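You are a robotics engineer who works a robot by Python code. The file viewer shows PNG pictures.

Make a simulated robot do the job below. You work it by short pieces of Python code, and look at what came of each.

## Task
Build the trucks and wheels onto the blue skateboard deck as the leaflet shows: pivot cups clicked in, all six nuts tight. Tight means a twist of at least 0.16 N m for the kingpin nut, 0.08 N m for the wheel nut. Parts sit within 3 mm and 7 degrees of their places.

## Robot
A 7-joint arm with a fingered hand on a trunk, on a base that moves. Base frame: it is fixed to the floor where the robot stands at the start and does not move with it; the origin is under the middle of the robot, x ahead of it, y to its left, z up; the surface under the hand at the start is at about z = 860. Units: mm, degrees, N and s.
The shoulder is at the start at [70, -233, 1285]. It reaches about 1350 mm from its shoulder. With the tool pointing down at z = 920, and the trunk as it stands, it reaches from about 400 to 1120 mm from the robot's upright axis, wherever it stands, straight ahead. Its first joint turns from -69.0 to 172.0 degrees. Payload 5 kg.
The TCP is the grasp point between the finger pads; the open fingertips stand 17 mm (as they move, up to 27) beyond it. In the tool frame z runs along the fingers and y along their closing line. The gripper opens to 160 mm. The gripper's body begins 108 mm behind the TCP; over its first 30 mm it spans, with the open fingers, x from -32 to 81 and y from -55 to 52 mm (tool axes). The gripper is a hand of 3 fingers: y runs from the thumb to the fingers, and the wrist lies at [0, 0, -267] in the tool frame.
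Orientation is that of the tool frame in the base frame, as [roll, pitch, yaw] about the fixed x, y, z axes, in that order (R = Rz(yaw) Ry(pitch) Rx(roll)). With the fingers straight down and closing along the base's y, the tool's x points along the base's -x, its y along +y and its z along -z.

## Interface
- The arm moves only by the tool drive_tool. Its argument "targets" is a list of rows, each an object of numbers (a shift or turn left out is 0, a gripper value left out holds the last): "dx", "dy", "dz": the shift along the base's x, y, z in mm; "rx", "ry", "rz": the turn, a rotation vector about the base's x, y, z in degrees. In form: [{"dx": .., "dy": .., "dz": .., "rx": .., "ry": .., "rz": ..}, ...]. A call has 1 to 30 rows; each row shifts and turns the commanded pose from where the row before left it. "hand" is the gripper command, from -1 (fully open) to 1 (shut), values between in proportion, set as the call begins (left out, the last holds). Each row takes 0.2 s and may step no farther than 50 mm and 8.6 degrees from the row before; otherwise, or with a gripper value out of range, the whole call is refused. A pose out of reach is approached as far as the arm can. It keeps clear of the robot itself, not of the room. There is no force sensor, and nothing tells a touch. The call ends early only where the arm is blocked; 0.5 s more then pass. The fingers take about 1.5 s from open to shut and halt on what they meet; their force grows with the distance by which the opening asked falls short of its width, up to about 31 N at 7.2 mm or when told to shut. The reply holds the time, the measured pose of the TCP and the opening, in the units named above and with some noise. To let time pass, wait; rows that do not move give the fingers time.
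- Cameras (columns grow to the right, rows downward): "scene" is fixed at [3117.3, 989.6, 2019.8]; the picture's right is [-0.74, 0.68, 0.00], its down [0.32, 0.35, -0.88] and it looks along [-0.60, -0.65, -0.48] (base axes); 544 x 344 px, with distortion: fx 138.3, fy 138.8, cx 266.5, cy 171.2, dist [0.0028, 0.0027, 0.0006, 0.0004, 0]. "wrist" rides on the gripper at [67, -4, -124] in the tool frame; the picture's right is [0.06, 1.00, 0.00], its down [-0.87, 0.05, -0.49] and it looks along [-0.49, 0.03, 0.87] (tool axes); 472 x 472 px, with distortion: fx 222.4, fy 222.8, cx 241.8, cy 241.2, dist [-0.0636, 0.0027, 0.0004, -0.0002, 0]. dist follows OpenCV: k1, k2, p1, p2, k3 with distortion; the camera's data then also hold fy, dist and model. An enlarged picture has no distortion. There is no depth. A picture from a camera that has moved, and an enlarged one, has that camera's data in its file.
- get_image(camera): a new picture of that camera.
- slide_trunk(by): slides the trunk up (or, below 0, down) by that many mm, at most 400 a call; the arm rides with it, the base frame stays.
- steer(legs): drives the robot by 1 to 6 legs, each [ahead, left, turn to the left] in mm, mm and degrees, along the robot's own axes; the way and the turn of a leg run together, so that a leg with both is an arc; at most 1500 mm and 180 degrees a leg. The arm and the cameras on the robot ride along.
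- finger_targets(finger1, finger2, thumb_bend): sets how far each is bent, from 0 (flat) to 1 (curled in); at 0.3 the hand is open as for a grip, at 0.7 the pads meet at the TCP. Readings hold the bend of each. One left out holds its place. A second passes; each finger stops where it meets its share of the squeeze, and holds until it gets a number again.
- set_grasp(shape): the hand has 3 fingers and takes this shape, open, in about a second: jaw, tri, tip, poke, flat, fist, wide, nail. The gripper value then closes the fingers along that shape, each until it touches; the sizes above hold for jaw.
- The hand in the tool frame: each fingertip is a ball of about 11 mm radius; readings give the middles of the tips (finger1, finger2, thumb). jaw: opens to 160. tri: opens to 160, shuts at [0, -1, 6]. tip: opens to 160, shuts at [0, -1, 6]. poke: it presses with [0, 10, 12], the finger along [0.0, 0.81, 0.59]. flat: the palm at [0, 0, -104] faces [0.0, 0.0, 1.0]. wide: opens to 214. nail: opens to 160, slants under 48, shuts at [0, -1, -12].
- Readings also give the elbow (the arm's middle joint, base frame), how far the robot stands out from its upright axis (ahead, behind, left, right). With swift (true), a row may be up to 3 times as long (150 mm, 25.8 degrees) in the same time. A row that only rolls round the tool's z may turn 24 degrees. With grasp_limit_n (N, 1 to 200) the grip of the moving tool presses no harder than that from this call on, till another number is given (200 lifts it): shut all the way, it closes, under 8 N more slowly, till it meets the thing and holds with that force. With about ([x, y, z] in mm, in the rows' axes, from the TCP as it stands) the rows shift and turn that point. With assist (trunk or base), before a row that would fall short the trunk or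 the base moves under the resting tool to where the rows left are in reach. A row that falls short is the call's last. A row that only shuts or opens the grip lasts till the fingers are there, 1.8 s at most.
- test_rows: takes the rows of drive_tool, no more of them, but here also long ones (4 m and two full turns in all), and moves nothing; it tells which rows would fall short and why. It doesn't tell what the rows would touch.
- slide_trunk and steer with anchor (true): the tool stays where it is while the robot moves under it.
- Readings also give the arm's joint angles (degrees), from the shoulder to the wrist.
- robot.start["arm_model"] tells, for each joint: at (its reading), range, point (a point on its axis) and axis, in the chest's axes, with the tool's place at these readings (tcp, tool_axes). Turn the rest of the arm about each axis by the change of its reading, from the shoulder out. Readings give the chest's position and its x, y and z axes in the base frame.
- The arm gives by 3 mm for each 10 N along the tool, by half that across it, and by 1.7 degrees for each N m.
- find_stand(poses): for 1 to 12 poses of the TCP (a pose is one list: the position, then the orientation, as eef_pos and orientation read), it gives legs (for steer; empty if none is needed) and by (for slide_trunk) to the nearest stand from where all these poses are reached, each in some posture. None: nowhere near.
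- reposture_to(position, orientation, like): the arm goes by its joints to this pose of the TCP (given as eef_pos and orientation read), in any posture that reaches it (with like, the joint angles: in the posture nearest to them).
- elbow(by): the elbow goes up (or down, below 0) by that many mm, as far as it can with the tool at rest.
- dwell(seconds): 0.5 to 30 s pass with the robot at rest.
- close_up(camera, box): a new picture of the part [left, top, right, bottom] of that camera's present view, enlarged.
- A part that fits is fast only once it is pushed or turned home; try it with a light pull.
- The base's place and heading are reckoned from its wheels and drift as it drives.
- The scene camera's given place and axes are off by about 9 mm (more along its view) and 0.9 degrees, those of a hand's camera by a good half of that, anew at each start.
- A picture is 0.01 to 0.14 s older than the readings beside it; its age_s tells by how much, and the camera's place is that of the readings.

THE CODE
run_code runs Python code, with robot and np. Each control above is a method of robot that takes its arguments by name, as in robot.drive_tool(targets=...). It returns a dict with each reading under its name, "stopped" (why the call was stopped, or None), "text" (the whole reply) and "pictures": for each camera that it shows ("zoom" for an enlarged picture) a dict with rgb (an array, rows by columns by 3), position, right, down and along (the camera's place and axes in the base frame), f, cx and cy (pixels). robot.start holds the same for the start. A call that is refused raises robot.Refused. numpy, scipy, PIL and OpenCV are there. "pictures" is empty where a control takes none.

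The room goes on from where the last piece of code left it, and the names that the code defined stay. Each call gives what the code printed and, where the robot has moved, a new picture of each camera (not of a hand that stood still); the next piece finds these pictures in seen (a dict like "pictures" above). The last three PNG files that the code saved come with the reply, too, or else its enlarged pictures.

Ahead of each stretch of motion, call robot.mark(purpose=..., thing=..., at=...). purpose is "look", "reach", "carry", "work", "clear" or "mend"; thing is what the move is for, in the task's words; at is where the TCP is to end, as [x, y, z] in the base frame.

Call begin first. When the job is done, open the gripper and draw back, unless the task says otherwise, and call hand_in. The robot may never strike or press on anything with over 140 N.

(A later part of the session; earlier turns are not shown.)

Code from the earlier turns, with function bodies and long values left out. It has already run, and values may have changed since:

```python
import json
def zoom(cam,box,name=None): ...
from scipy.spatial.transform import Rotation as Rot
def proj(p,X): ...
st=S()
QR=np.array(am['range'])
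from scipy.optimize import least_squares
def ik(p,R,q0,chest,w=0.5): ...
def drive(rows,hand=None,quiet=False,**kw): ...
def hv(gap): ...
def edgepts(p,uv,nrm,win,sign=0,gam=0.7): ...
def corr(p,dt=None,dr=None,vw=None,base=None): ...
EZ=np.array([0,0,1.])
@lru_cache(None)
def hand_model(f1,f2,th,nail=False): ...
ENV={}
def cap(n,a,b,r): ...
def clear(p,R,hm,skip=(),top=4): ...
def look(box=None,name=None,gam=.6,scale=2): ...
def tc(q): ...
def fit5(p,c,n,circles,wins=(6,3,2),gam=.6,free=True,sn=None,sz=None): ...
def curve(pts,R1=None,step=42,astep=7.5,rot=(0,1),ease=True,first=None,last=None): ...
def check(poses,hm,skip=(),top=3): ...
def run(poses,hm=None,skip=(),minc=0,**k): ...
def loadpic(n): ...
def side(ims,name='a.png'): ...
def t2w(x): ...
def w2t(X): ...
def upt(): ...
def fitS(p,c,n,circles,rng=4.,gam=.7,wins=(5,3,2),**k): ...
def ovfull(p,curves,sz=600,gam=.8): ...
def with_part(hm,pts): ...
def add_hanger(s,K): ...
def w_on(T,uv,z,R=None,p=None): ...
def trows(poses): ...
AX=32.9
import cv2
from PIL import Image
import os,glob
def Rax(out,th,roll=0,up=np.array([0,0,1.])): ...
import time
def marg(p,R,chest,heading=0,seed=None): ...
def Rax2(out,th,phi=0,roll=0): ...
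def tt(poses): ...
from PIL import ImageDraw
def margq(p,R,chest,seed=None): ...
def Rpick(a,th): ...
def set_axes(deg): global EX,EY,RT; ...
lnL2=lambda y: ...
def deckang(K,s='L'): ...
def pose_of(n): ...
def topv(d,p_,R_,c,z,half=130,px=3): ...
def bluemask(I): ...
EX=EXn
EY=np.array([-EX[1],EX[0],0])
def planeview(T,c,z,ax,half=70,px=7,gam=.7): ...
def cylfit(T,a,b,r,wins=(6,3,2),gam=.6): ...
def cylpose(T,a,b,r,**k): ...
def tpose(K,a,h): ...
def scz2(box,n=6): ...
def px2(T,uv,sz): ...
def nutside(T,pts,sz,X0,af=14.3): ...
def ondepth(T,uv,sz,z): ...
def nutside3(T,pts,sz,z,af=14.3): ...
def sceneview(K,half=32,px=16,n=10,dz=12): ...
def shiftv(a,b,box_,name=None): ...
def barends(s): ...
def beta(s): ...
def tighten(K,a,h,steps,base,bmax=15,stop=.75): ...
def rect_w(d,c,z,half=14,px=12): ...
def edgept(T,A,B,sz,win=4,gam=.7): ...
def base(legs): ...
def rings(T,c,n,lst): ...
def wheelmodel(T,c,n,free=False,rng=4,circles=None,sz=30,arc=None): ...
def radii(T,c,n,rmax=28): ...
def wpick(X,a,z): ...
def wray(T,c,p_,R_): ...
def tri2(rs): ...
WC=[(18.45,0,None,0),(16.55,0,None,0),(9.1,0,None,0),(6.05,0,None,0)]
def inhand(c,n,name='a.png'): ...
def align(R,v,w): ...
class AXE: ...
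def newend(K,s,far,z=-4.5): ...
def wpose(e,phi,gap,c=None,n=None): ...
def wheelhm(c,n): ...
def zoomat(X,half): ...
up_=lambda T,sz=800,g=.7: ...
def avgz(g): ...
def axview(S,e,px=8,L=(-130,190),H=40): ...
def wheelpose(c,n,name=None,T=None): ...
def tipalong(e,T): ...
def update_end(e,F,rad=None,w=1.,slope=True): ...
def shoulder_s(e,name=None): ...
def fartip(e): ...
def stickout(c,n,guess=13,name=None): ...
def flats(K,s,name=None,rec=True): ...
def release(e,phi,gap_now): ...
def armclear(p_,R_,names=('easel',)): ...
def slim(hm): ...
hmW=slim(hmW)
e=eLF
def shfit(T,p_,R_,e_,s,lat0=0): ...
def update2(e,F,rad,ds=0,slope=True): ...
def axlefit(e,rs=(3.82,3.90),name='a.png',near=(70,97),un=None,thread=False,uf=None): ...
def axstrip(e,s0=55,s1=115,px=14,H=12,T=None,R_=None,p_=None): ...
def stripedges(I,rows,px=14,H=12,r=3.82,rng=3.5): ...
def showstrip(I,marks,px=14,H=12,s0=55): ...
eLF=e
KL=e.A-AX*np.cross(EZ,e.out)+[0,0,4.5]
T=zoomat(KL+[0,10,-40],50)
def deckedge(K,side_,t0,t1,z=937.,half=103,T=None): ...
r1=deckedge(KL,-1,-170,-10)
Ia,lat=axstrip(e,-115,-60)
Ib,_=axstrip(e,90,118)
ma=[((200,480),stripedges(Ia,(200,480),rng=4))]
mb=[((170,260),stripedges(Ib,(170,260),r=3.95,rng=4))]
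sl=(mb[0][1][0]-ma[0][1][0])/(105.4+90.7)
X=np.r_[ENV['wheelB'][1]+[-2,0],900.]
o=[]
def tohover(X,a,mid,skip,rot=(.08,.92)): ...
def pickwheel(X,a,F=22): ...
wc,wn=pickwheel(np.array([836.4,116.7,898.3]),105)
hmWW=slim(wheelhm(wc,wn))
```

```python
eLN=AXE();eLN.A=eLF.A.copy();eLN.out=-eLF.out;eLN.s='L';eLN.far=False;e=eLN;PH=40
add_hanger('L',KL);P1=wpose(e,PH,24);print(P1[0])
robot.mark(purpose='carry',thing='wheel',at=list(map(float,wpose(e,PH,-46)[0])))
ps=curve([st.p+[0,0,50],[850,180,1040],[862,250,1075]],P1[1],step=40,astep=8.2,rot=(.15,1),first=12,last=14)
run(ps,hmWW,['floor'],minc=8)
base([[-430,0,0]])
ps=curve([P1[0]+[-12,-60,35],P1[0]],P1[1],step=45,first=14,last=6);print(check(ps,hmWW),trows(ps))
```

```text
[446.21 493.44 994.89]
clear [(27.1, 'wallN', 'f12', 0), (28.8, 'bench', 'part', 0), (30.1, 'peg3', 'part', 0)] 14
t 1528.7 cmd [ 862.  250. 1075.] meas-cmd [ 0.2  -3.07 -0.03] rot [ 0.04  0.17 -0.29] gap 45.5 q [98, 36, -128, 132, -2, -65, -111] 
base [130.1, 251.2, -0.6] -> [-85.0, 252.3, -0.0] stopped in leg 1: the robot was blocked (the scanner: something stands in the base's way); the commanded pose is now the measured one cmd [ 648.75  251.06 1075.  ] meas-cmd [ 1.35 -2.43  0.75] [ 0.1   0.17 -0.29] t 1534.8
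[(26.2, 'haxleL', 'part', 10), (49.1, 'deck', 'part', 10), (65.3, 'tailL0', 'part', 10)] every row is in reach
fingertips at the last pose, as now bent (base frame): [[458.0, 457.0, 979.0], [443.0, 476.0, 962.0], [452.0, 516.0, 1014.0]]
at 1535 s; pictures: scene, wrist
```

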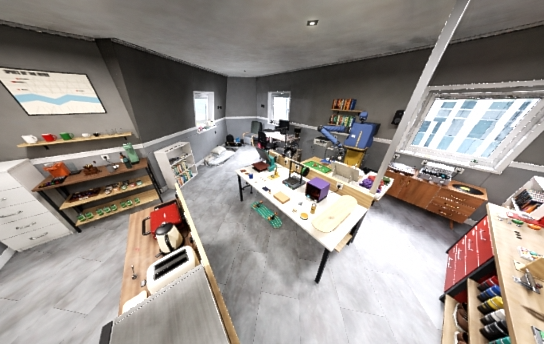

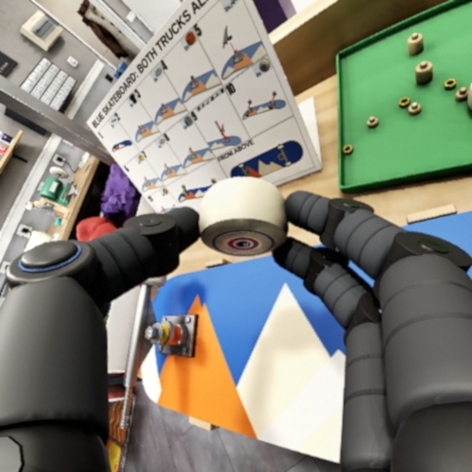

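```python
print(st.last['text'])
p=robot.close_up(camera='scene',box=[325,130,385,190])['pictures']['zoom'];im=Image.fromarray((255*(p['rgb']/255.)**.6).astype(np.uint8)).resize((1632,1038),Image.BICUBIC);im.save('a.png')
cand=[]
for f in glob.glob('pics/*_wrist.json'):
    d=json.load(open(f));d={k:(np.array(v) if isinstance(v,list) else v) for k,v in d.items()};n=int(os.path.basename(f).split('_')[0])
    for X_ in ([-450,450,100],[-450,50,100]):
        v=np.array(X_)-d['position']
        if v@d['along']/np.linalg.norm(v)>.8: cand.append((n,X_[1],round(v@d['along']/np.linalg.norm(v),2),np.round(d['position']).tolist()))
cand.sort();out=[]
for c_ in cand:
    if not out or np.linalg.norm(np.array(c_[3])-out[-1][3])>40: out.append(c_)
print(out)
```

```text
clock: 1534.8
eef_pos: [650.9, 247.5, 1074.6]
orientation: [-125.8, -37.3, -43.2]
finger_gap: 45.5
shape: jaw
bend: [0.58, 0.59, 0.59]
fingertips: [[16.2, 33.7, 5.1], [-15.1, 32.6, 6.8], [-0.1, -33.0, 3.9]]
joint angles: [98.1, 36.3, -127.6, 131.7, -1.7, -64.5, -111.2]
elbow: [455.0, -291.0, 1460.3]
trunk travel left (down, up): [-808.0, 132.0]
robot x, y, heading: [-85.0, 252.3, -0.0]
stands out: [764.0, 280.0, 280.0, 644.0]
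chest position: [-78.1, 247.6, 1417.4]
chest axes: [[1.0, -0.0044, -0.0043], [0.0044, 1.0, 0.0036], [0.0043, -0.0036, 1.0]]
stopped in leg 1: the robot was blocked (the scanner: something stands in the base's way); the commanded pose is now the measured one
[(267, 50, np.float64(0.88), [996.0, -74.0, 1053.0]), (277, 50, np.float64(0.87), [1000.0, -71.0, 1012.0]), (287, 50, np.float64(0.88), [1000.0, -72.0, 1071.0]), (720, 50, np.float64(0.89), [814.0, 33.0, 1036.0]), (762, 50, np.float64(0.88), [820.0, 32.0, 990.0]), (793, 50, np.float64(0.82), [642.0, 522.0, 1126.0]), (923, 450, np.float64(0.83), [668.0, 397.0, 1149.0]), (946, 50, np.float64(0.88), [695.0, 438.0, 1132.0]), (1111, 450, np.float64(0.82), [670.0, 400.0, 1114.0]), (1381, 50, np.float64(0.92), [752.0, -140.0, 1054.0]), (1393, 50, np.float64(0.91), [746.0, -206.0, 1035.0]), (1407, 50, np.float64(0.92), [756.0, -167.0, 1069.0]), (1426, 50, np.float64(0.9), [750.0, -137.0, 1028.0]), (1450, 50, np.float64(0.91), [713.0, -182.0, 1007.0]), (1466, 50, np.float64(0.91), [696.0, -239.0, 1023.0]), (1808, 450, np.float64(0.8), [941.0, -302.0, 1055.0]), (1819, 450, np.float64(0.8), [906.0, -282.0, 1037.0]), (1855, 450, np.float64(0.82), [964.0, -340.0, 1028.0]), (1873, 450, np.float64(0.8), [908.0, -321.0, 1032.0]), (2208, 50, np.float64(0.91), [859.0, 46.0, 1033.0]), (2220, 50, np.float64(0.9), [859.0, 49.0, 991.0]), (2224, 50, np.float64(0.91), [859.0, 49.0, 1033.0]), (2233, 50, np.float64(0.89), [859.0, 59.0, 990.0]), (2263, 50, np.float64(0.97), [823.0, 54.0, 1012.0]), (2278, 50, np.float64(0.9), [859.0, 60.0, 1031.0]), (2285, 50, np.float64(0.89), [859.0, 61.0, 989.0]), (2347, 450, np.float64(0.81), [666.0, 395.0, 1114.0]), (2377, 50, np.float64(0.86), [691.0, 430.0, 1130.0]), (2608, 50, np.float64(0.89), [656.0, 506.0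, 1131.0]), (2624, 450, np.float64(0.86), [620.0, 42.0, 1143.0]), (3023, 50, np.float64(0.89), [642.0, 429.0, 1114.0]), (3499, 50, np.float64(0.81), [648.0, 354.0, 1149.0]), (3523, 450, np.float64(0.91), [657.0, 367.0, 1103.0]), (3550, 50, np.float64(0.83), [633.0, 417.0, 1130.0]), (3758, 450, np.float64(0.89), [681.0, 416.0, 1166.0]), (3867, 50, np.float64(0.85), [689.0, 430.0, 1129.0]), (4009, 450, np.float64(0.81), [660.0, 399.0, 1155.0]), (4052, 450, np.float64(0.81), [664.0, 398.0, 1113.0]), (4470, 450, np.float64(0.87), [805.0, -39.0, 1084.0]), (4531, 450, np.float64(0.88), [739.0, -44.0, 1085.0]), (4582, 50, np.float64(0.8), [808.0, 434.0, 1164.0]), (4592, 450, np.float64(0.87), [814.0, 444.0, 1118.0]), (4655, 50, np.float64(0.8), [764.0, 451.0, 1118.0])]
at 1535 s; pictures: a.png
```

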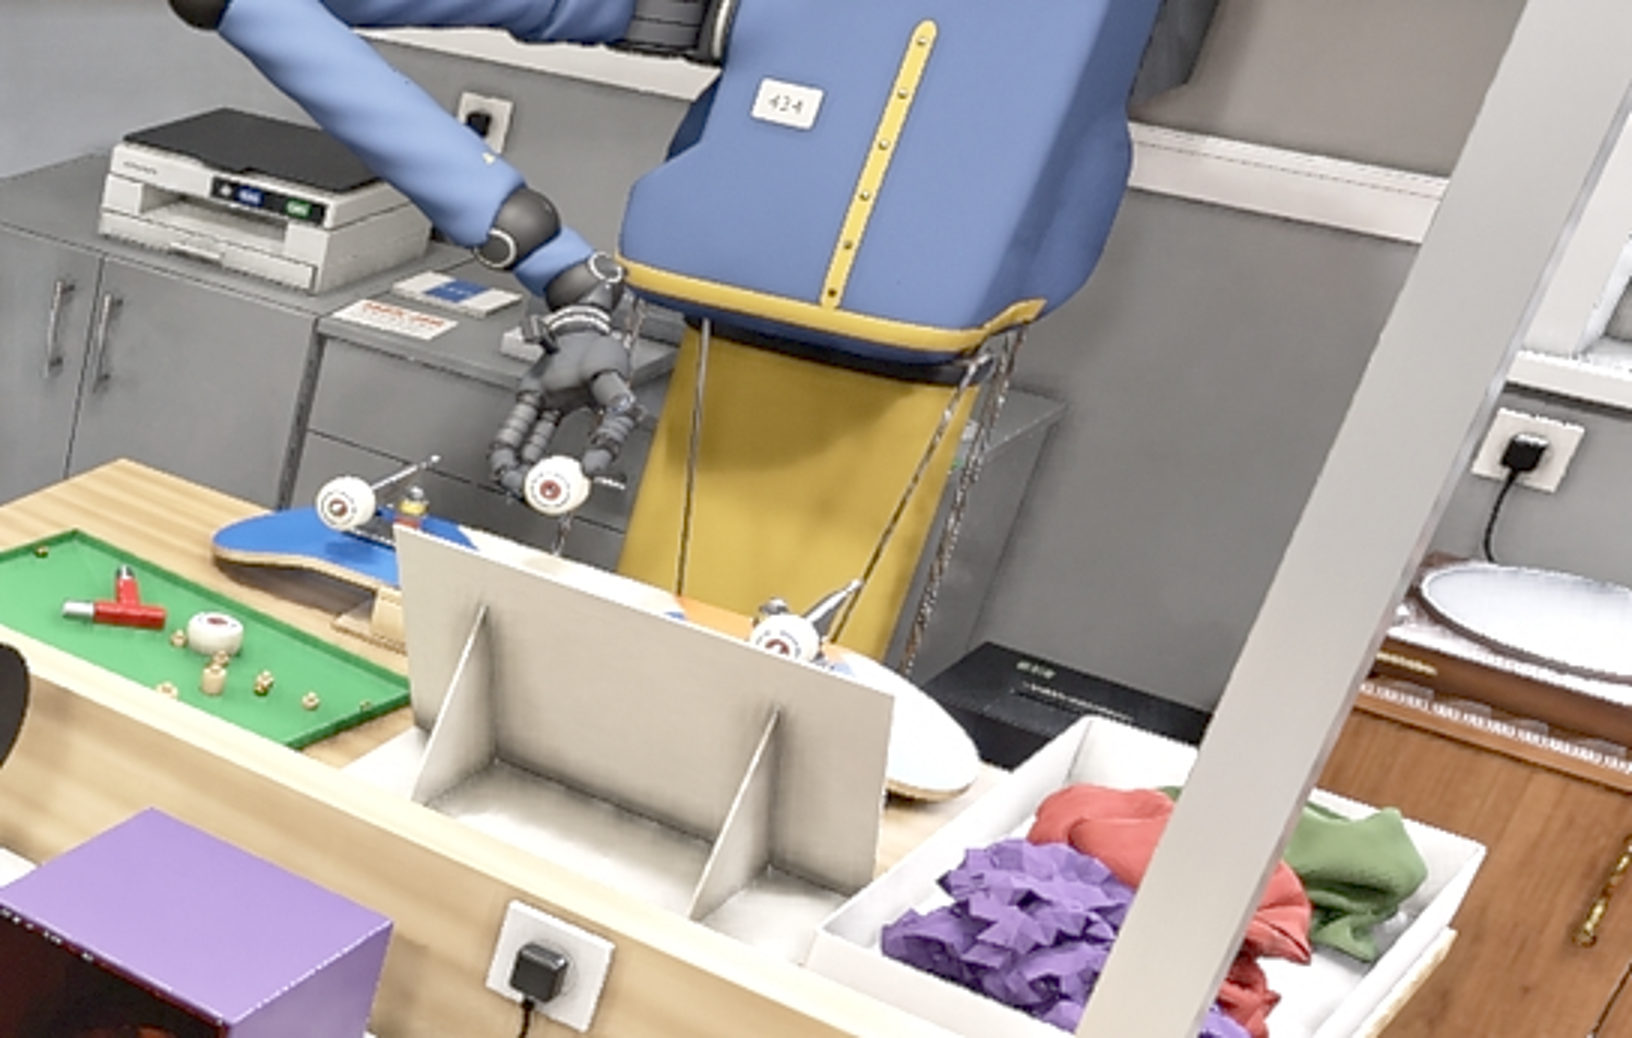

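```python
def floormap(n,z=0,x0=-1300,x1=500,y0=-900,y1=1300,k=.33):
    d=corr(loadpic('%03d_wrist'%n));xs=np.arange(x1,x0,-1/k);ys=np.arange(y1,y0,-1/k);Y,X_=np.meshgrid(ys,xs);P=np.c_[X_.ravel(),Y.ravel(),np.full(X_.size,z)]
    v=P-d['position'];ok=(v@d['along'])/np.linalg.norm(v,axis=1)>.55;uv=proj(d,P);uv[~ok]=-50;uv=uv.astype(np.float32).reshape(*X_.shape,2)
    im=Image.fromarray((255*(cv2.remap(d['rgb'],uv[...,0],uv[...,1],cv2.INTER_CUBIC)/255.)**.6).astype(np.uint8));dr=ImageDraw.Draw(im)
    for x in range(-1200,500,200): dr.line([(0,(x1-x)*k),(im.size[0],(x1-x)*k)],fill=(255,0,0) if x==0 else (120,60,60));dr.text((2,(x1-x)*k),str(x),fill=(255,255,0))
    for y in range(-800,1300,200): dr.line([((y1-y)*k,0),((y1-y)*k,im.size[1])],fill=(255,0,0) if y==0 else (120,60,60));dr.text(((y1-y)*k+2,2),str(y),fill=(255,255,0))
    dr.text((300,14),str(n),fill=(0,255,0));return im
ims=[floormap(n) for n in(4221,4470,2624,923,1381,3758)];W=Image.new('RGB',(ims[0].size[0]*3,ims[0].size[1]*2))
for i,im in enumerate(ims): W.paste(im,(im.size[0]*(i%3),im.size[1]*(i//3)))
W.save('a.png')
```

```text
at 1535 s; pictures: none, as the robot has not moved
```

View /workdir/runs/start0/a.png

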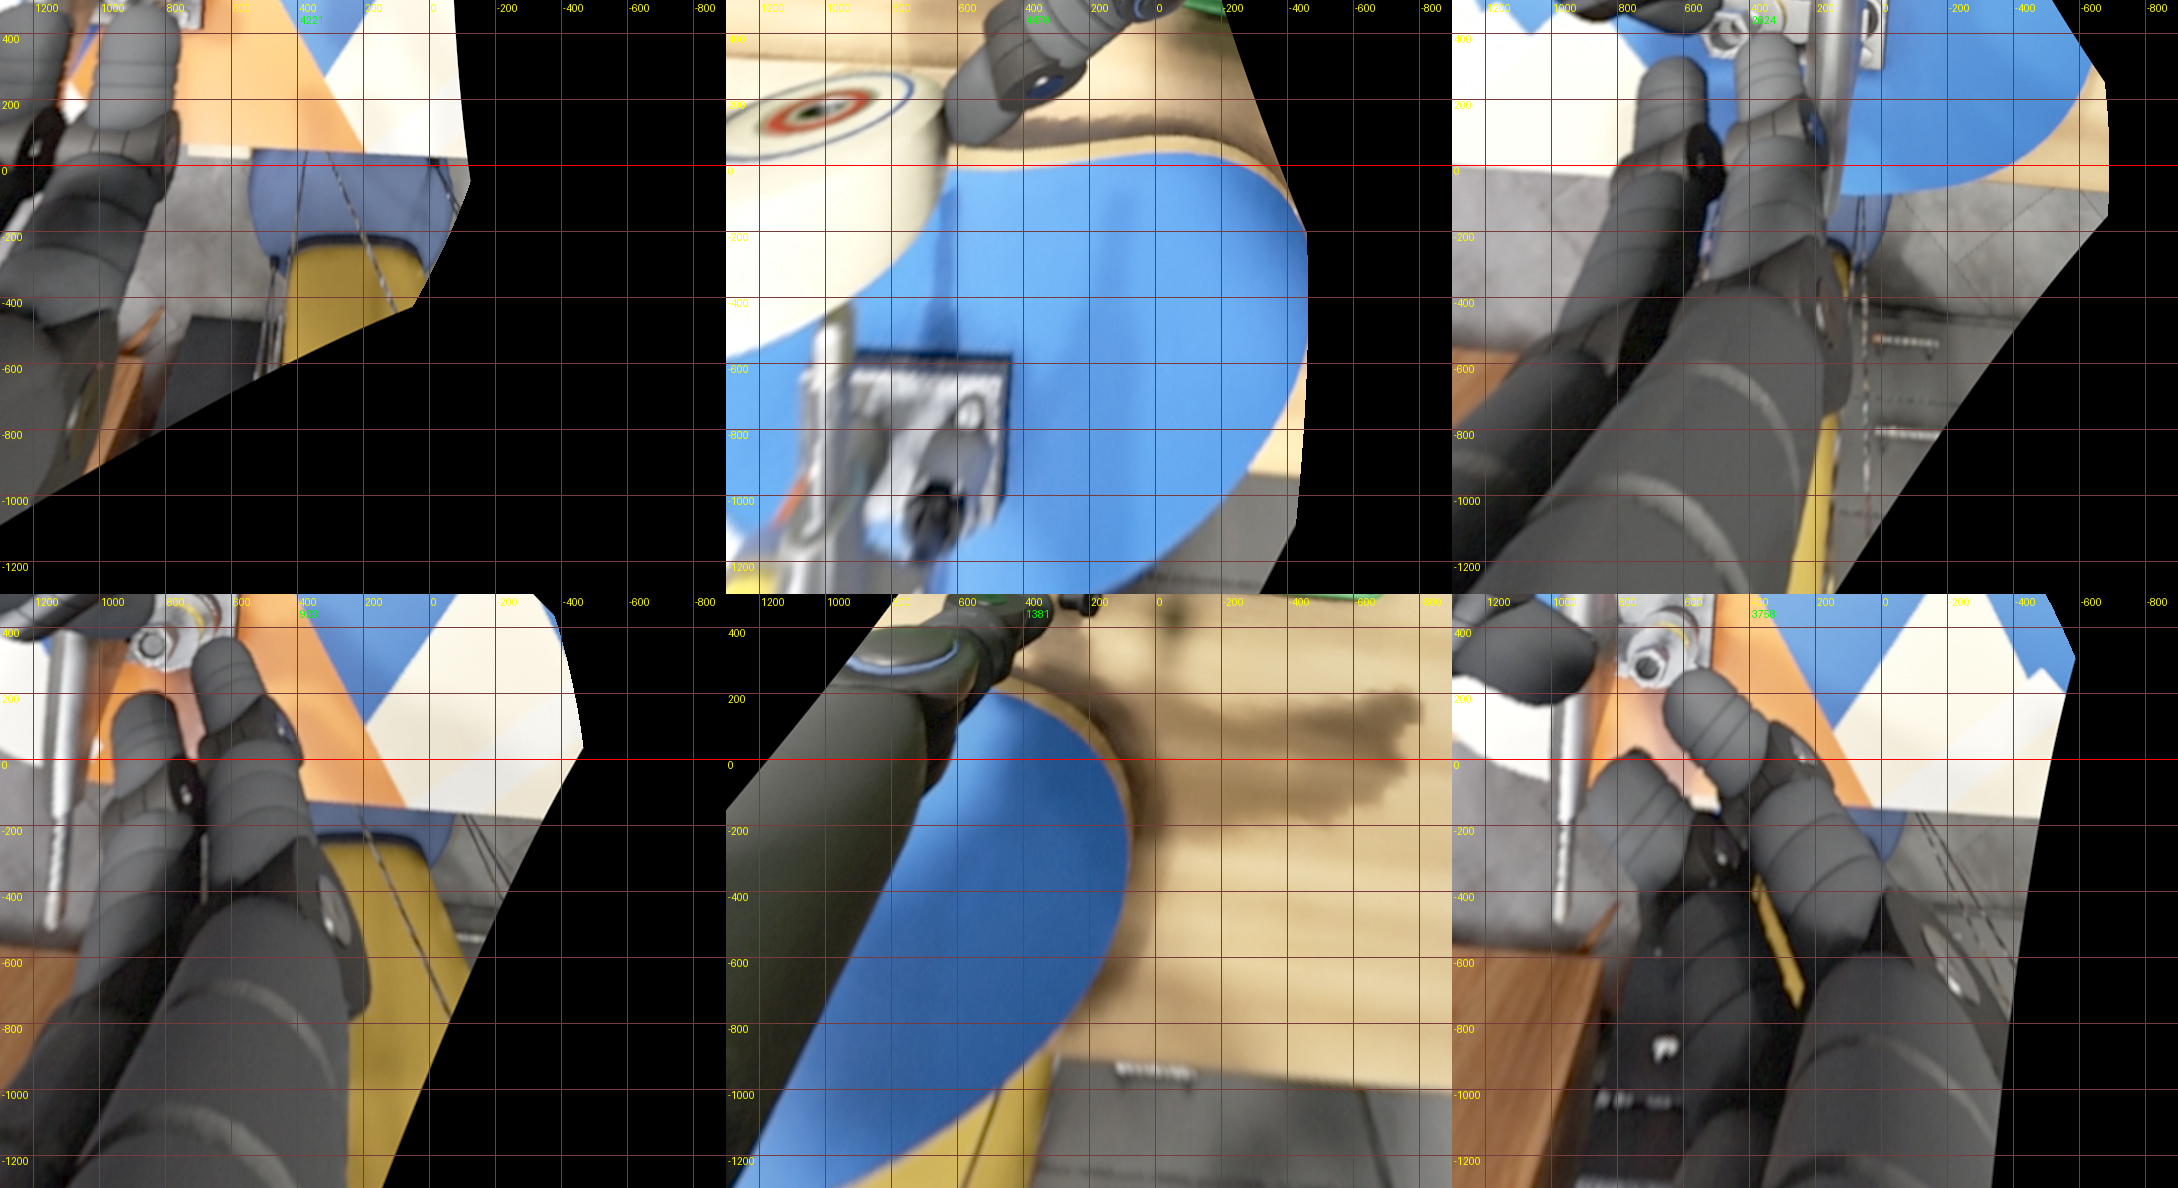

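```python
ch=np.array(st.last['chest position'])
print([(ph,margq(*wpose(e,ph,24),ch)) for ph in(35,45,55,65)])
PH=50;print(clear(*wpose(e,PH,-47),slim(with_part(hand_model((47,6),(47,6),(48,5)),[(0,0,0,1)])),['haxleL','hmidL'],3))
P1=wpose(e,PH,24);ps=curve([[560,310,1070],P1[0]+[0,-70,35],P1[0]],P1[1],step=42,first=12,last=6)
run(ps+[ps[-1]],hmWW,[],minc=10)
p=zoom('wrist',[110,0,380,280]);T=tc(p);ovfull(T,[proj(T,np.array([w2t(e.A+e.out*s) for s in(111.5,65,0,-65,-111.5)]))],900,.7).save('a.png')
```

```text
[(35, (14, -109)), (45, (16, -84)), (55, (16, -56)), (65, (13, -32))]
[(1.0, 'deck', 'f22'), (40.6, 'plateL', 'f12'), (43.7, 'web1L', 'f12')]
clear [(24.3, 'haxleL', 'part', 9), (48.3, 'deck', 'f12', 10), (65.4, 'tailL0', 'part', 10)] 12
Traceback (most recent call last):
  File "code640", line 5, in <module>
    run(ps+[ps[-1]],hmWW,[],minc=10)
    ~~~^^^^^^^^^^^^^^^^^^^^^^^^^^^^^
  File "code42", line 40, in run
    if not t.startswith('every row'): raise Exception(t)
                                      ^^^^^^^^^^^^^^^^^^
Exception: would fall short: row 4 (row 4: joint 3 at its end (1 is at the shoulder); short by 14.0 mm and 0.0 degrees; another posture of the arm reaches the last pose; with assist the robot looks for a place from which the rows are in reach)
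fingertips at the last pose, as now bent (base frame): [[459.0, 460.0, 974.0], [443.0, 481.0, 960.0], [452.0, 512.0, 1018.0]]
at 1535 s; pictures: scene, wrist
```

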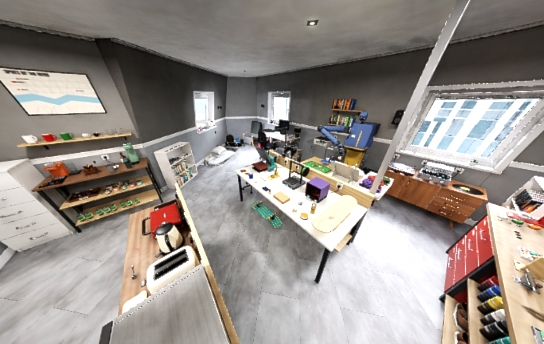

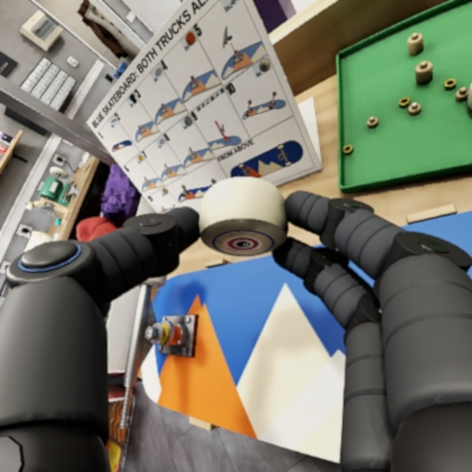

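```python
PH=40;print(clear(*wpose(e,PH,-47),slim(with_part(hand_model((44,6),(44,6),(45,5)),[(0,0,0,1)])),['haxleL','hmidL'],2))
P1=wpose(e,PH,24);ps=curve([P1[0]+[-4,-60,35],P1[0]],P1[1],step=42,first=14,last=6);print(trows(ps+[wpose(e,PH,-47)])[:150])
run(ps+[ps[-1]],hmWW,[],minc=10)
p=zoom('wrist',[110,0,380,280]);T=tc(p);ovfull(T,[proj(T,np.array([w2t(e.A+e.out*s) for s in(111.5,65,0,-65,-111.5)]))],900,.7).save('a.png')
```

```text
[(7.6, 'deck', 'f22'), (42.4, 'web2L', 'f12')]
every row is in reach
fingertips at the last pose, as now bent (base frame): [[529.0, 456.0, 980.0], [514.0, 475.0, 962.0], [523.0, 515.0, 1015.0]]
clear [(25.6, 'haxleL', 'part', 11), (49.1, 'deck', 'part', 11), (65.3, 'tailL0', 'part', 11)] 13
t 1538.6 cmd [446.21 493.44 994.89] meas-cmd [ 1.06 -3.63  2.35] rot [ 0.31  0.07 -0.29] gap 45.2 q [78, 4, -123, 128, 7, -98, -116]
at 1539 s; pictures: scene, wrist, a.png
```

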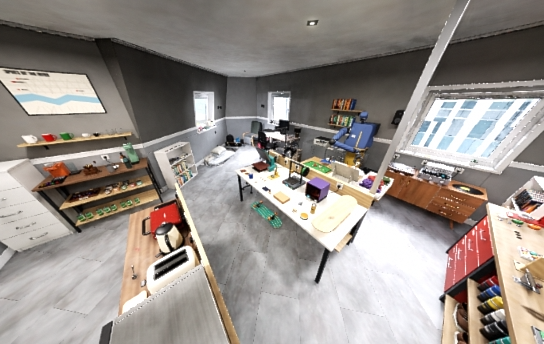

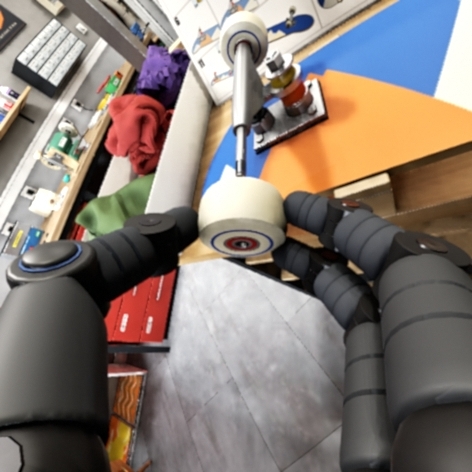

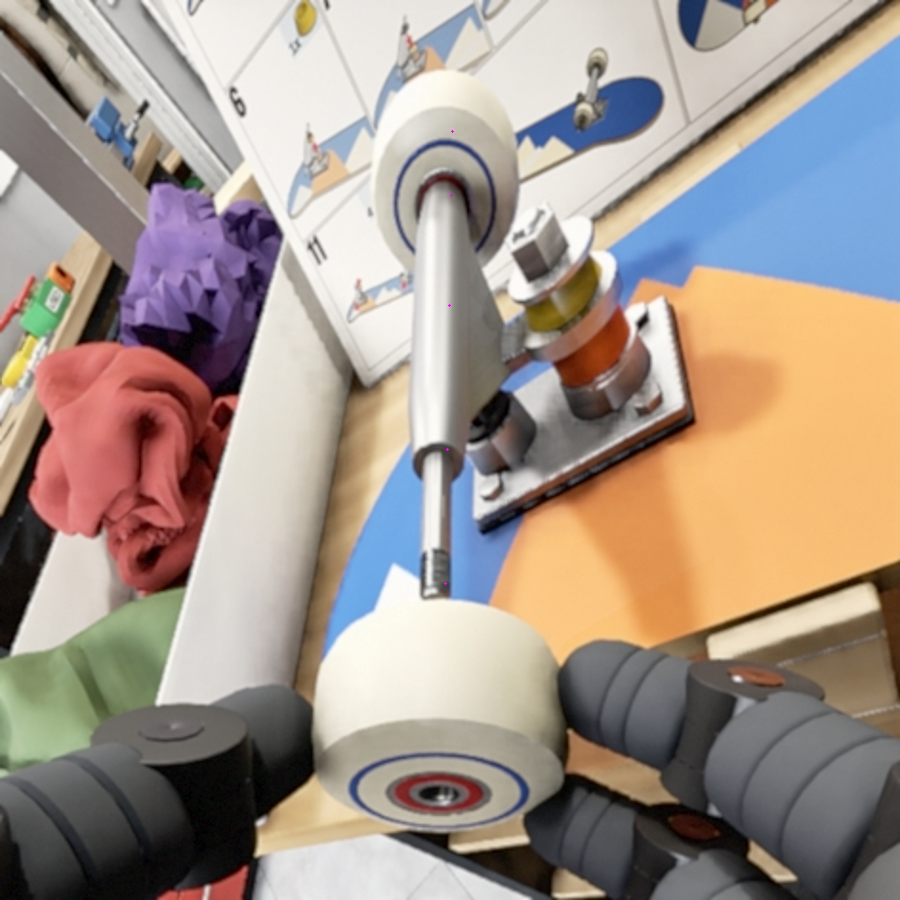

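```python
def axmeasure(e,thread=True,other='wheel',rng=7,name='a.png',sh0=65):
    A=w2t(e.A);d=st.R.inv().apply(e.out);T=zoomat(e.A+e.out*88,36);o=np.array(T['position']);lat=np.cross(d,A-o);lat/=np.linalg.norm(lat);rad=np.cross(lat,d);rad*=np.sign(rad@(o-A));D=(o-A)@rad;off=lambda X:np.round([(X-A)@d,(X-A)@lat,(X-A)@rad],2)
    I,_=axstrip(e,55,120,T=T);u=stripedges(I,(380,560),rng=rng)[0]
    Ts=zoomat(e.A+e.out*sh0+st.R.apply(lat)*u,22);g=fitS(Ts,A+sh0*d+u*lat,d,[(7.0,0,[(170,370)],0)],free=False,rng=6,sz=.001,wins=(3,2));g=fit5(Ts,g['c'],d,[(7.0,0,[(170,370)],0)],free=False,sz=30,wins=(3,2));sh=off(g['c'])
    s_sh=np.linalg.lstsq(np.c_[g['c']-o,-d,-lat],A-o,rcond=None)[0][1];R0=int((s_sh+11-55)*14);m=[((R0,R0+130),stripedges(I,(R0,R0+130),rng=rng)),((R0+130,R0+260),stripedges(I,(R0+130,R0+260),rng=rng))]
    if thread: m.append(((R0+350,R0+440),stripedges(I,(R0+350,R0+440),r=3.95,rng=rng)))
    rs=[round(D*(1-r_/x[1][1]),2) for r_,x in zip((3.79,3.79,3.88),m)]
    print('strips (lat, half width)',[tuple(map(float,x[1])) for x in m],'-> toward camera',rs,'shoulder',sh+[0,0,1.7],'apparent s %.1f'%s_sh);ims=[showstrip(I,m).resize((336,910)),ovfull(Ts,g['curves'],910,.7)]
    fo=None
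    if other=='wheel':
        To=zoomat(e.A-e.out*65,26);arc=[(150,390)];go_=fitS(To,A-65*d+u*lat,d,[(18.45,0,arc,0),(16.55,0,arc,0)],free=False,rng=7,sz=30,wins=(3,2,1.5));fo=off(go_['c']);print('other wheel',fo,round(go_['res'],2));ims.append(ovfull(To,go_['curves'],910,.7).crop((150,0,760,910)))
    side(ims,name);return dict(lat=st.R.apply(lat),rad=st.R.apply(rad),m=m,rs=rs,sh=sh+[0,0,1.7],s_sh=s_sh,fo=fo,D=D,cam=(o-A)@d)
wc2,wn2=wheelpose(wc,wn,'b.png');print(wc,wn);M=axmeasure(e)
```

```text
wheel: rings [-6.31  1.91 -2.15] sides [-6.12  1.89 -2.75] axis [-0.59  0.02 -0.81] 0.98 0.49
[-6.41  2.6  -2.74] [-0.6   0.03 -0.8 ]
strips (lat, half width) [(-2.45, 3.84), (-2.45, 3.84), (-2.4, 3.83)] -> toward camera [np.float64(1.56), np.float64(1.56), np.float64(-1.57)] shoulder [70.5  -2.59  0.9 ] apparent s 71.5
other wheel [-62.57  -2.28  -2.51] 0.14
at 1539 s; pictures: b.png, a.png
```

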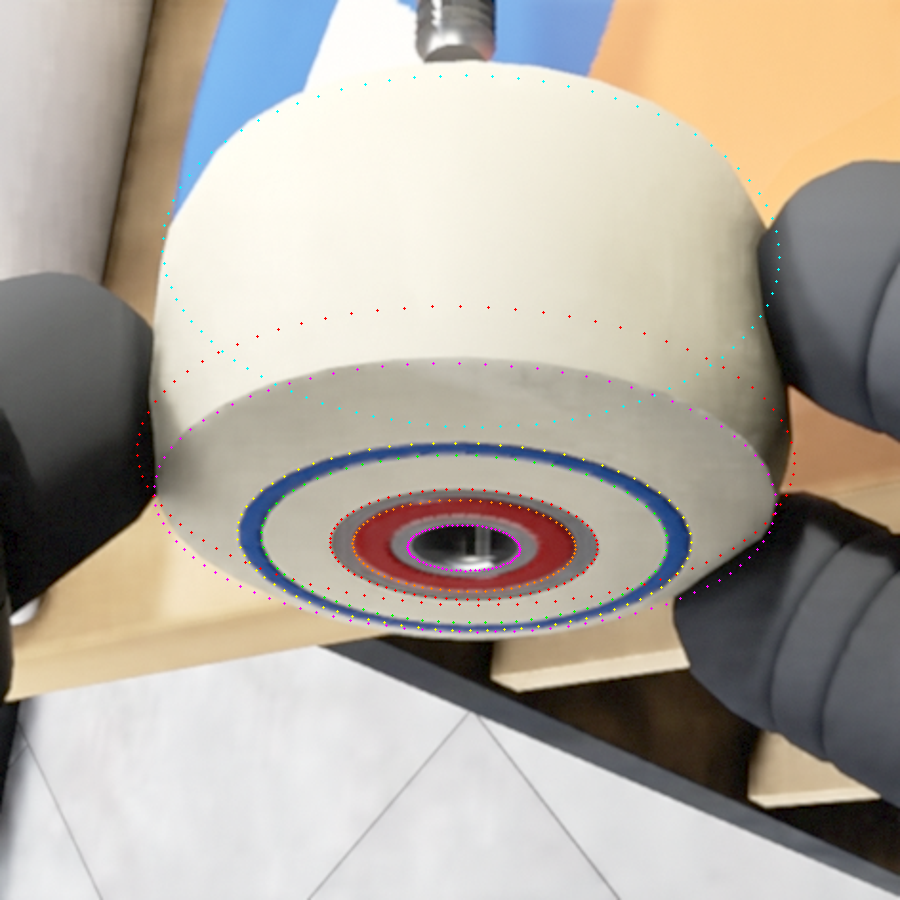

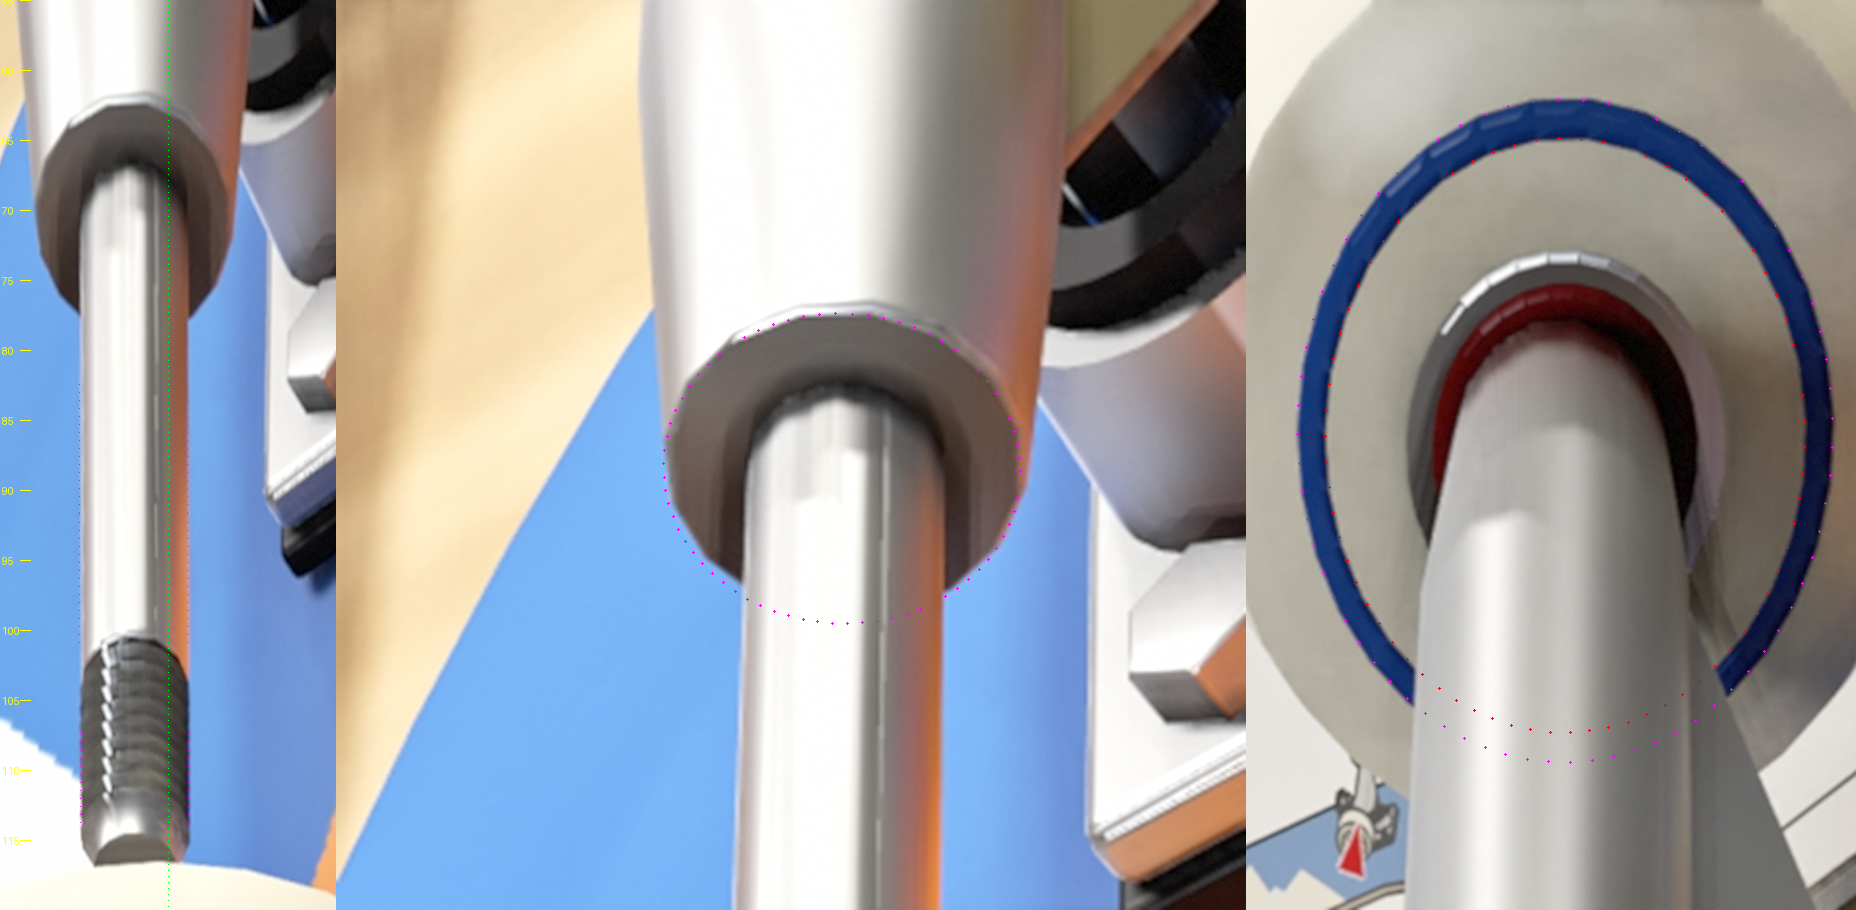

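```python
wc,wn=wc2,wn2
def update3(e,M,rad):
    sl=(M['m'][1][1][0]-M['fo'][1])/(M['s_sh']+25-M['fo'][0]) if M['fo'] is not None else 0;s_true=M['s_sh']-1.2+rad*(M['cam']-M['s_sh'])/M['D']
    Xt=e.A+e.out*(s_true+25)+M['lat']*M['m'][1][1][0]+M['rad']*rad;out=e.out+M['lat']*sl;e.out=out/np.linalg.norm(out);e.A=Xt-e.out*90;print('axle',e.A,e.out)
update3(e,M,-.2)
run([wpose(e,PH,g_) for g_ in(14,7,4,4)]);I,lat=axstrip(e,55,105);m=[((380,540),stripedges(I,(380,540)))];sh0=shoulder_s(e);print(m,sh0)
if abs(m[0][1][0])<1.2:
    e.A=e.A+lat*m[0][1][0];robot.mark(purpose='work',thing='wheel',at=list(map(float,wpose(e,PH,-46)[0])))
    run([wpose(e,PH,g_) for g_ in(2,0,-2,-4.5,-4.5)]);print('shoulder',shoulder_s(e));wheelpose(wc,wn);I2,lat=axstrip(e,55,105);side([showstrip(I,m),showstrip(I2,[])])
```

```text
axle [602.63 493.15 992.87] [-1.    0.02 -0.01]
t 1539.5 cmd [460.98 494.91 995.76] meas-cmd [ 0.61 -3.05  0.75] rot [ 0.26  0.18 -0.08] gap 45.0 q [79, 4, -123, 128, 6, -97, -116] 
[((380, 540), (np.float64(-0.35), np.float64(3.86)))] 64.44
t 1541.0 cmd [469.48 495.03 996.02] meas-cmd [ 0.62 -1.7   0.82] rot [ 0.36 -0.01 -0.08] gap 45.0 q [79, 5, -122, 127, 7, -96, -116] 
shoulder 64.1
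wheel: rings [-6.36  1.9  -2.28] sides [-6.39  1.9  -2.29] axis [-0.58  0.02 -0.81] 0.82 0.31
at 1541 s; pictures: scene, wrist, a.png
```

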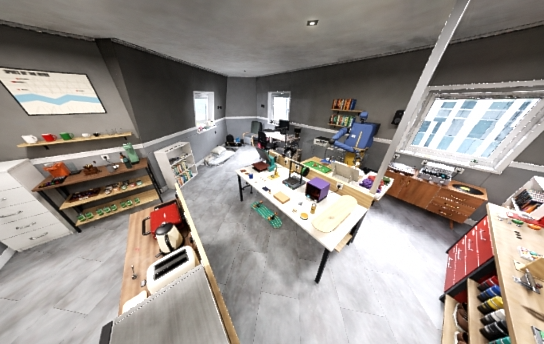

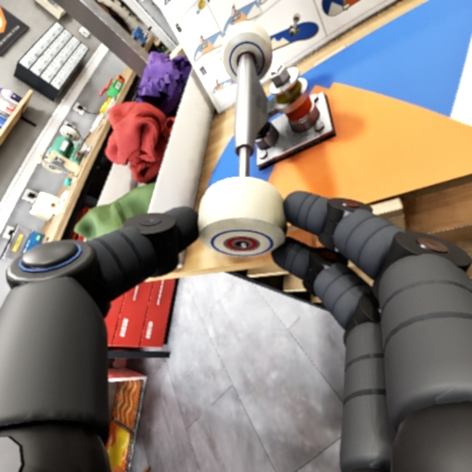

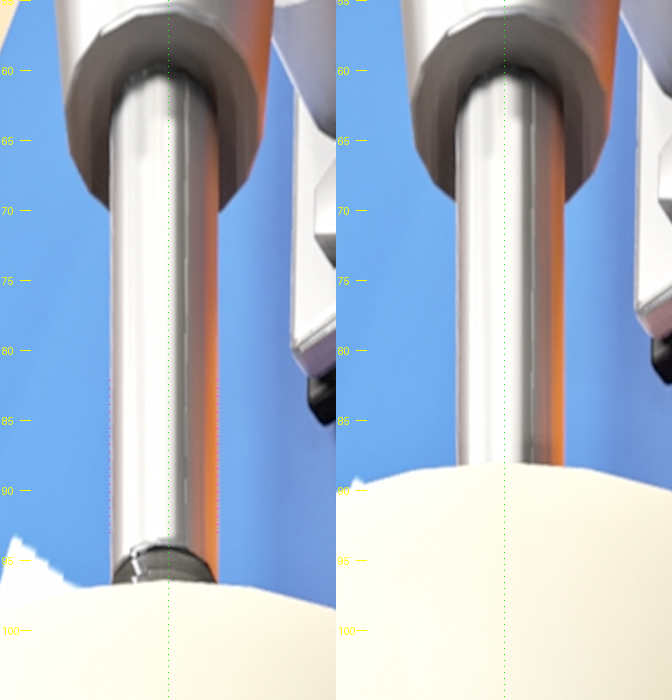

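```python
e.A=e.A+lat*.3;run([wpose(e,PH,g_) for g_ in(-6.5,-8.5,-8.5)]);sh1=shoulder_s(e);print('shoulder',sh1)
if sh1>63.3:
    e.A=e.A+e.out*(sh1-66.2);run([wpose(e,PH,g_) for g_ in(-12,-19,-27,-35,-41,-44,-45,-45)]);print('stick-out',stickout(wc,wn,13,'a.png'))
```

```text
t 1541.7 cmd [473.48 494.72 995.86] meas-cmd [ 0.19 -2.29  0.42] rot [ 0.31  0.07 -0.09] gap 45.0 q [79, 5, -122, 127, 7, -96, -117] 
shoulder 64.43
t 1543.5 cmd [511.74 494.03 996.07] meas-cmd [-0.93 -2.46 -0.83] rot [ 0.36  0.08 -0.13] gap 45.2 q [78, 8, -120, 125, 8, -91, -121] 
stick-out 13.25
at 1543 s; pictures: scene, wrist, a.png
```

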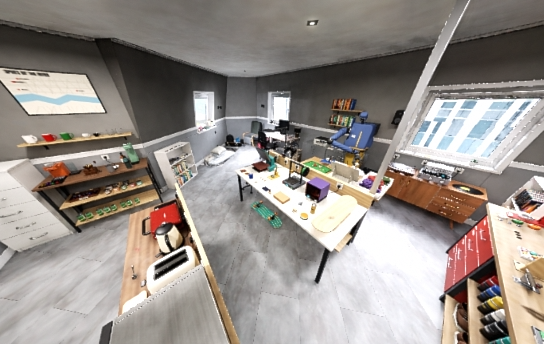

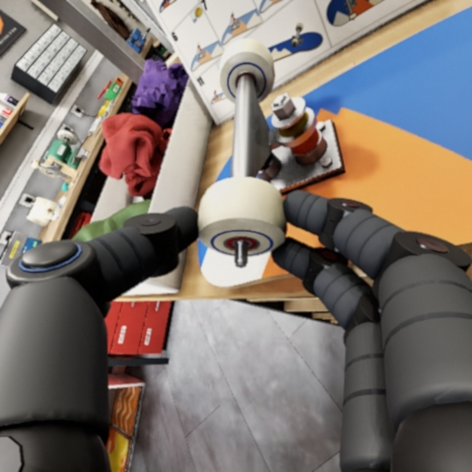

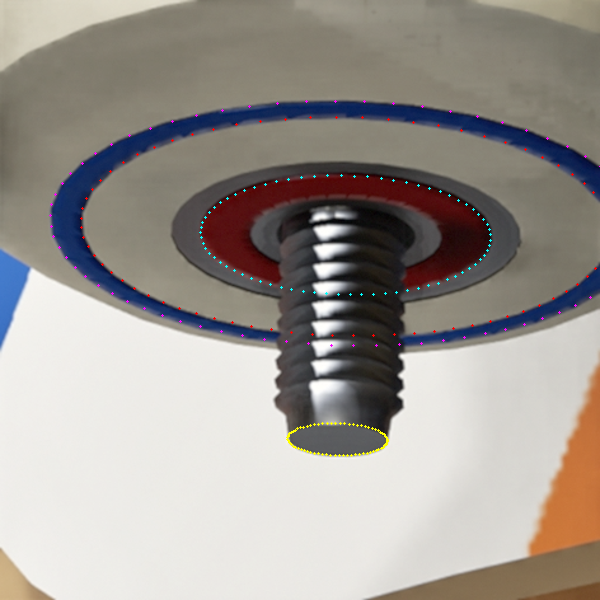

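```python
run([wpose(e,PH,g_) for g_ in(-46,-46.6,-46.6)]);print('stick-out',stickout(wc,wn,14.3,'a.png'))
robot.mark(purpose='clear',thing='wheel',at=list(map(float,st.p-st.R.apply([0,0,60]))))
drive([dict(dz=0),dict(dz=0)],hand=hv(66),quiet=True);print(st.last['fingertips']);eLN=e;cap('wheelLN',e.A+e.out*81,e.A+e.out*81.1,29);KL=e.A-AX*np.cross(EZ,-e.out)+[0,0,4.5];flats(KL,'L','b.png')
def margh(p,R,base_,cz,seeds=([80,8,-120,125,8,-91,-120],[100,20,-118,105,-50,-80,-90])):
    Q=Rot.from_euler('z',-base_[2],degrees=True);pc=Q.apply(np.array(p,float)-[base_[0],base_[1],cz])-[7,0,0];Rc=Q*R;best=None
    for q0 in seeds:
        q,er=ik(pc,Rc,np.array(q0,float),np.zeros(3),w=2.)
        if er<2.5:
            m=float(np.min(np.minimum(q-QR[:,0],QR[:,1]-q)[:6]))
            if best is None or m>best[0]: best=(round(m),np.round(q).astype(int).tolist())
    return best
X=np.array([500.,495,993]);t0=time.time()
for hd in(0,20,40,60):
    for dy in(-300,-450,-600):
        print(hd,dy,[(cz,margh(X,Rax(-EX,0,0),(-80,495+dy,hd),cz)) for cz in(1200,1414)])
print(time.time()-t0)
```

```text
t 1544.3 cmd [513.34 494.01 996.08] meas-cmd [ 0.35 -1.96 -0.31] rot [ 0.32  0.19 -0.1 ] gap 45.2 q [78, 8, -120, 125, 8, -91, -121] 
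stick-out 14.55
[[14.7, 42.7, 6.3], [-14.7, 43.7, 6.3], [0.5, -45.1, 5.0]]
L flats 40.2 28 1545.6
0 -300 [(1200, None), (1414, None)]
0 -450 [(1200, None), (1414, None)]
0 -600 [(1200, None), (1414, None)]
20 -300 [(1200, None), (1414, None)]
20 -450 [(1200, None), (1414, None)]
20 -600 [(1200, None), (1414, None)]
40 -300 [(1200, None), (1414, None)]
40 -450 [(1200, None), (1414, None)]
40 -600 [(1200, None), (1414, None)]
60 -300 [(1200, None), (1414, None)]
60 -450 [(1200, None), (1414, None)]
60 -600 [(1200, None), (1414, None)]
6.097181558609009
at 1546 s; pictures: scene, wrist, a.png, b.png
```

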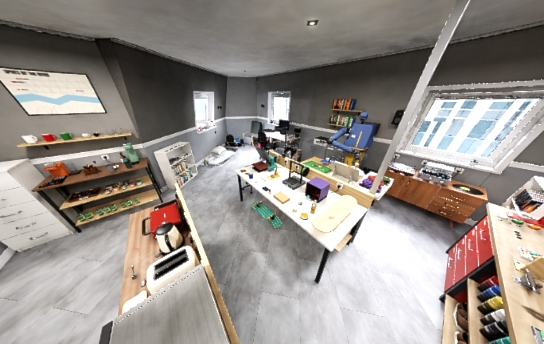

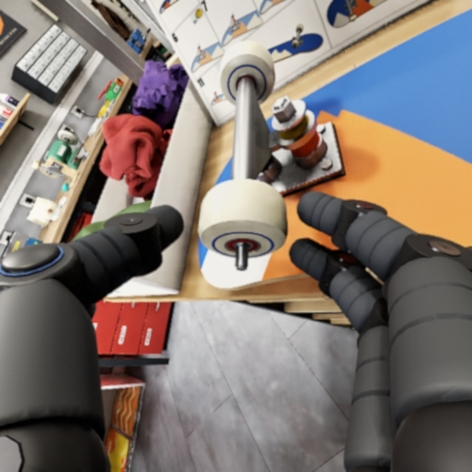

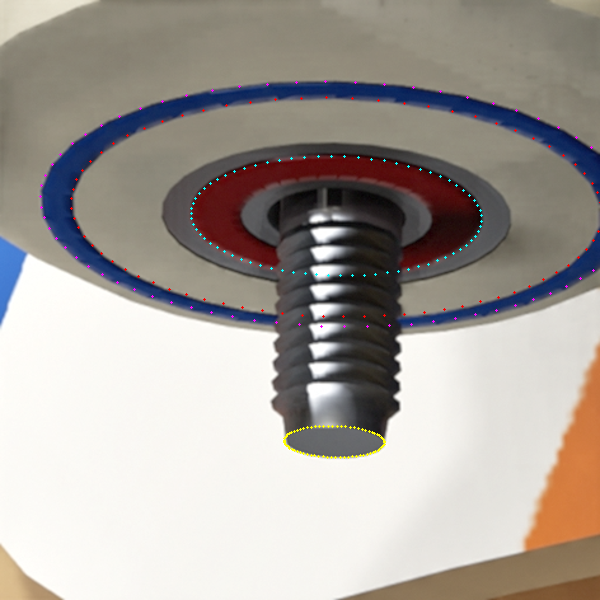

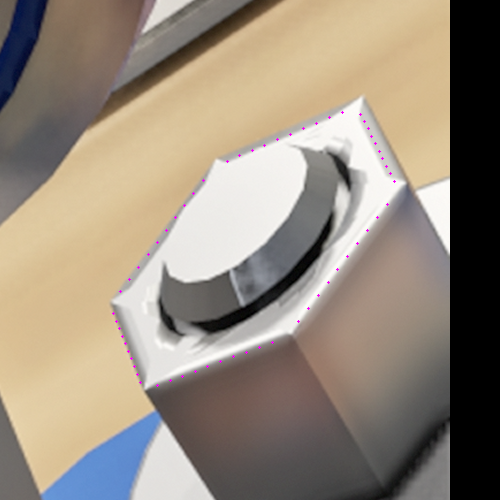

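```python
import inspect
print(st.p, st.R.as_matrix().round(3))
```

```text
[513.34 494.01 996.08] [[ 0.57 -0.03  0.82]
 [-0.54 -0.77  0.35]
 [ 0.62 -0.64 -0.46]]
at 1546 s; pictures: none, as the robot has not moved
```

```python
import linecache,re,os
ks=[k for k in linecache.cache if k.startswith('code')]
print(len(ks),st.last['stands out'],st.last['trunk travel left (down, up)'],st.last['chest position'])
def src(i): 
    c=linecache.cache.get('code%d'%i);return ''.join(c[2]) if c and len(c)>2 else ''
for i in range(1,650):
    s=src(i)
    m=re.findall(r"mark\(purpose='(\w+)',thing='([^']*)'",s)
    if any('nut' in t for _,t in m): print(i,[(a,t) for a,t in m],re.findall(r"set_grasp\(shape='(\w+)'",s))
print(os.listdir('.')[:30],len(os.listdir('pics')),sorted(os.listdir('pics'))[:10])
```

```text
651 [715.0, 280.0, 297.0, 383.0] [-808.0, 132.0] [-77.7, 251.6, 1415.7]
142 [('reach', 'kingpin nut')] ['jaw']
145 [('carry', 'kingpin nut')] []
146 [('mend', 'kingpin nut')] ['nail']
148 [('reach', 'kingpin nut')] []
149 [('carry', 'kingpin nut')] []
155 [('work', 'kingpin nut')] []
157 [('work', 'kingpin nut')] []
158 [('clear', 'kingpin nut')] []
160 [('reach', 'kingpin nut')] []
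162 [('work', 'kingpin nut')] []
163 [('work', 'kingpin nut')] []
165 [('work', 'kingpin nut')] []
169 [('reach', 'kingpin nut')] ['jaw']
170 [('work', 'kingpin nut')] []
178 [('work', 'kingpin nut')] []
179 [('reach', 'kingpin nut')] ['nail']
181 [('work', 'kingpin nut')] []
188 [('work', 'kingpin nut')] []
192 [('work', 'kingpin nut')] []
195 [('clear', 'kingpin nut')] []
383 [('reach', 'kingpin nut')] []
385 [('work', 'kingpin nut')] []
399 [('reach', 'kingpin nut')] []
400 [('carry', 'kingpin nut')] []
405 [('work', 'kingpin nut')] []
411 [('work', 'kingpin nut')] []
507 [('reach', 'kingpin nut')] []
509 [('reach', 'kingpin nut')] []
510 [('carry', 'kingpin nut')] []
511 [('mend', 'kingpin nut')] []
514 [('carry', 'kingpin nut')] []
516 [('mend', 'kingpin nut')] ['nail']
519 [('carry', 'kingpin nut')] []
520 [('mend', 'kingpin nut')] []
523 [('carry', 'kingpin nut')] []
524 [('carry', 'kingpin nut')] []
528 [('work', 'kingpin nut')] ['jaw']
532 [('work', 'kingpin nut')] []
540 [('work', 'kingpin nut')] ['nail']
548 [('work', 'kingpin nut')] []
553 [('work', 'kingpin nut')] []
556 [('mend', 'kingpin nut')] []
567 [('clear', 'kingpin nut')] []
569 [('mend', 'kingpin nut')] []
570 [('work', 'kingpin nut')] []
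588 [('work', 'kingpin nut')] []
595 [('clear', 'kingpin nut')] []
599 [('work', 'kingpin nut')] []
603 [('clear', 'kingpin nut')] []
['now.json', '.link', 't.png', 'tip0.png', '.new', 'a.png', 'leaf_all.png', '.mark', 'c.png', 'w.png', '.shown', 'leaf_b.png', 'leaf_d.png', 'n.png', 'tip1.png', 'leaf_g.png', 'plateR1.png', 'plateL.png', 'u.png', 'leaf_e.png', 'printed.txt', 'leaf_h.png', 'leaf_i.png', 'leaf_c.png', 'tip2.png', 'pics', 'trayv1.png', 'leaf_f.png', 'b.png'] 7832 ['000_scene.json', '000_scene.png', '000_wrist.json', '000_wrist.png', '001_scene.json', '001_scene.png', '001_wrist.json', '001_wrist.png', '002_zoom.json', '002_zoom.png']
at 1546 s; pictures: none, as the robot has not moved
```

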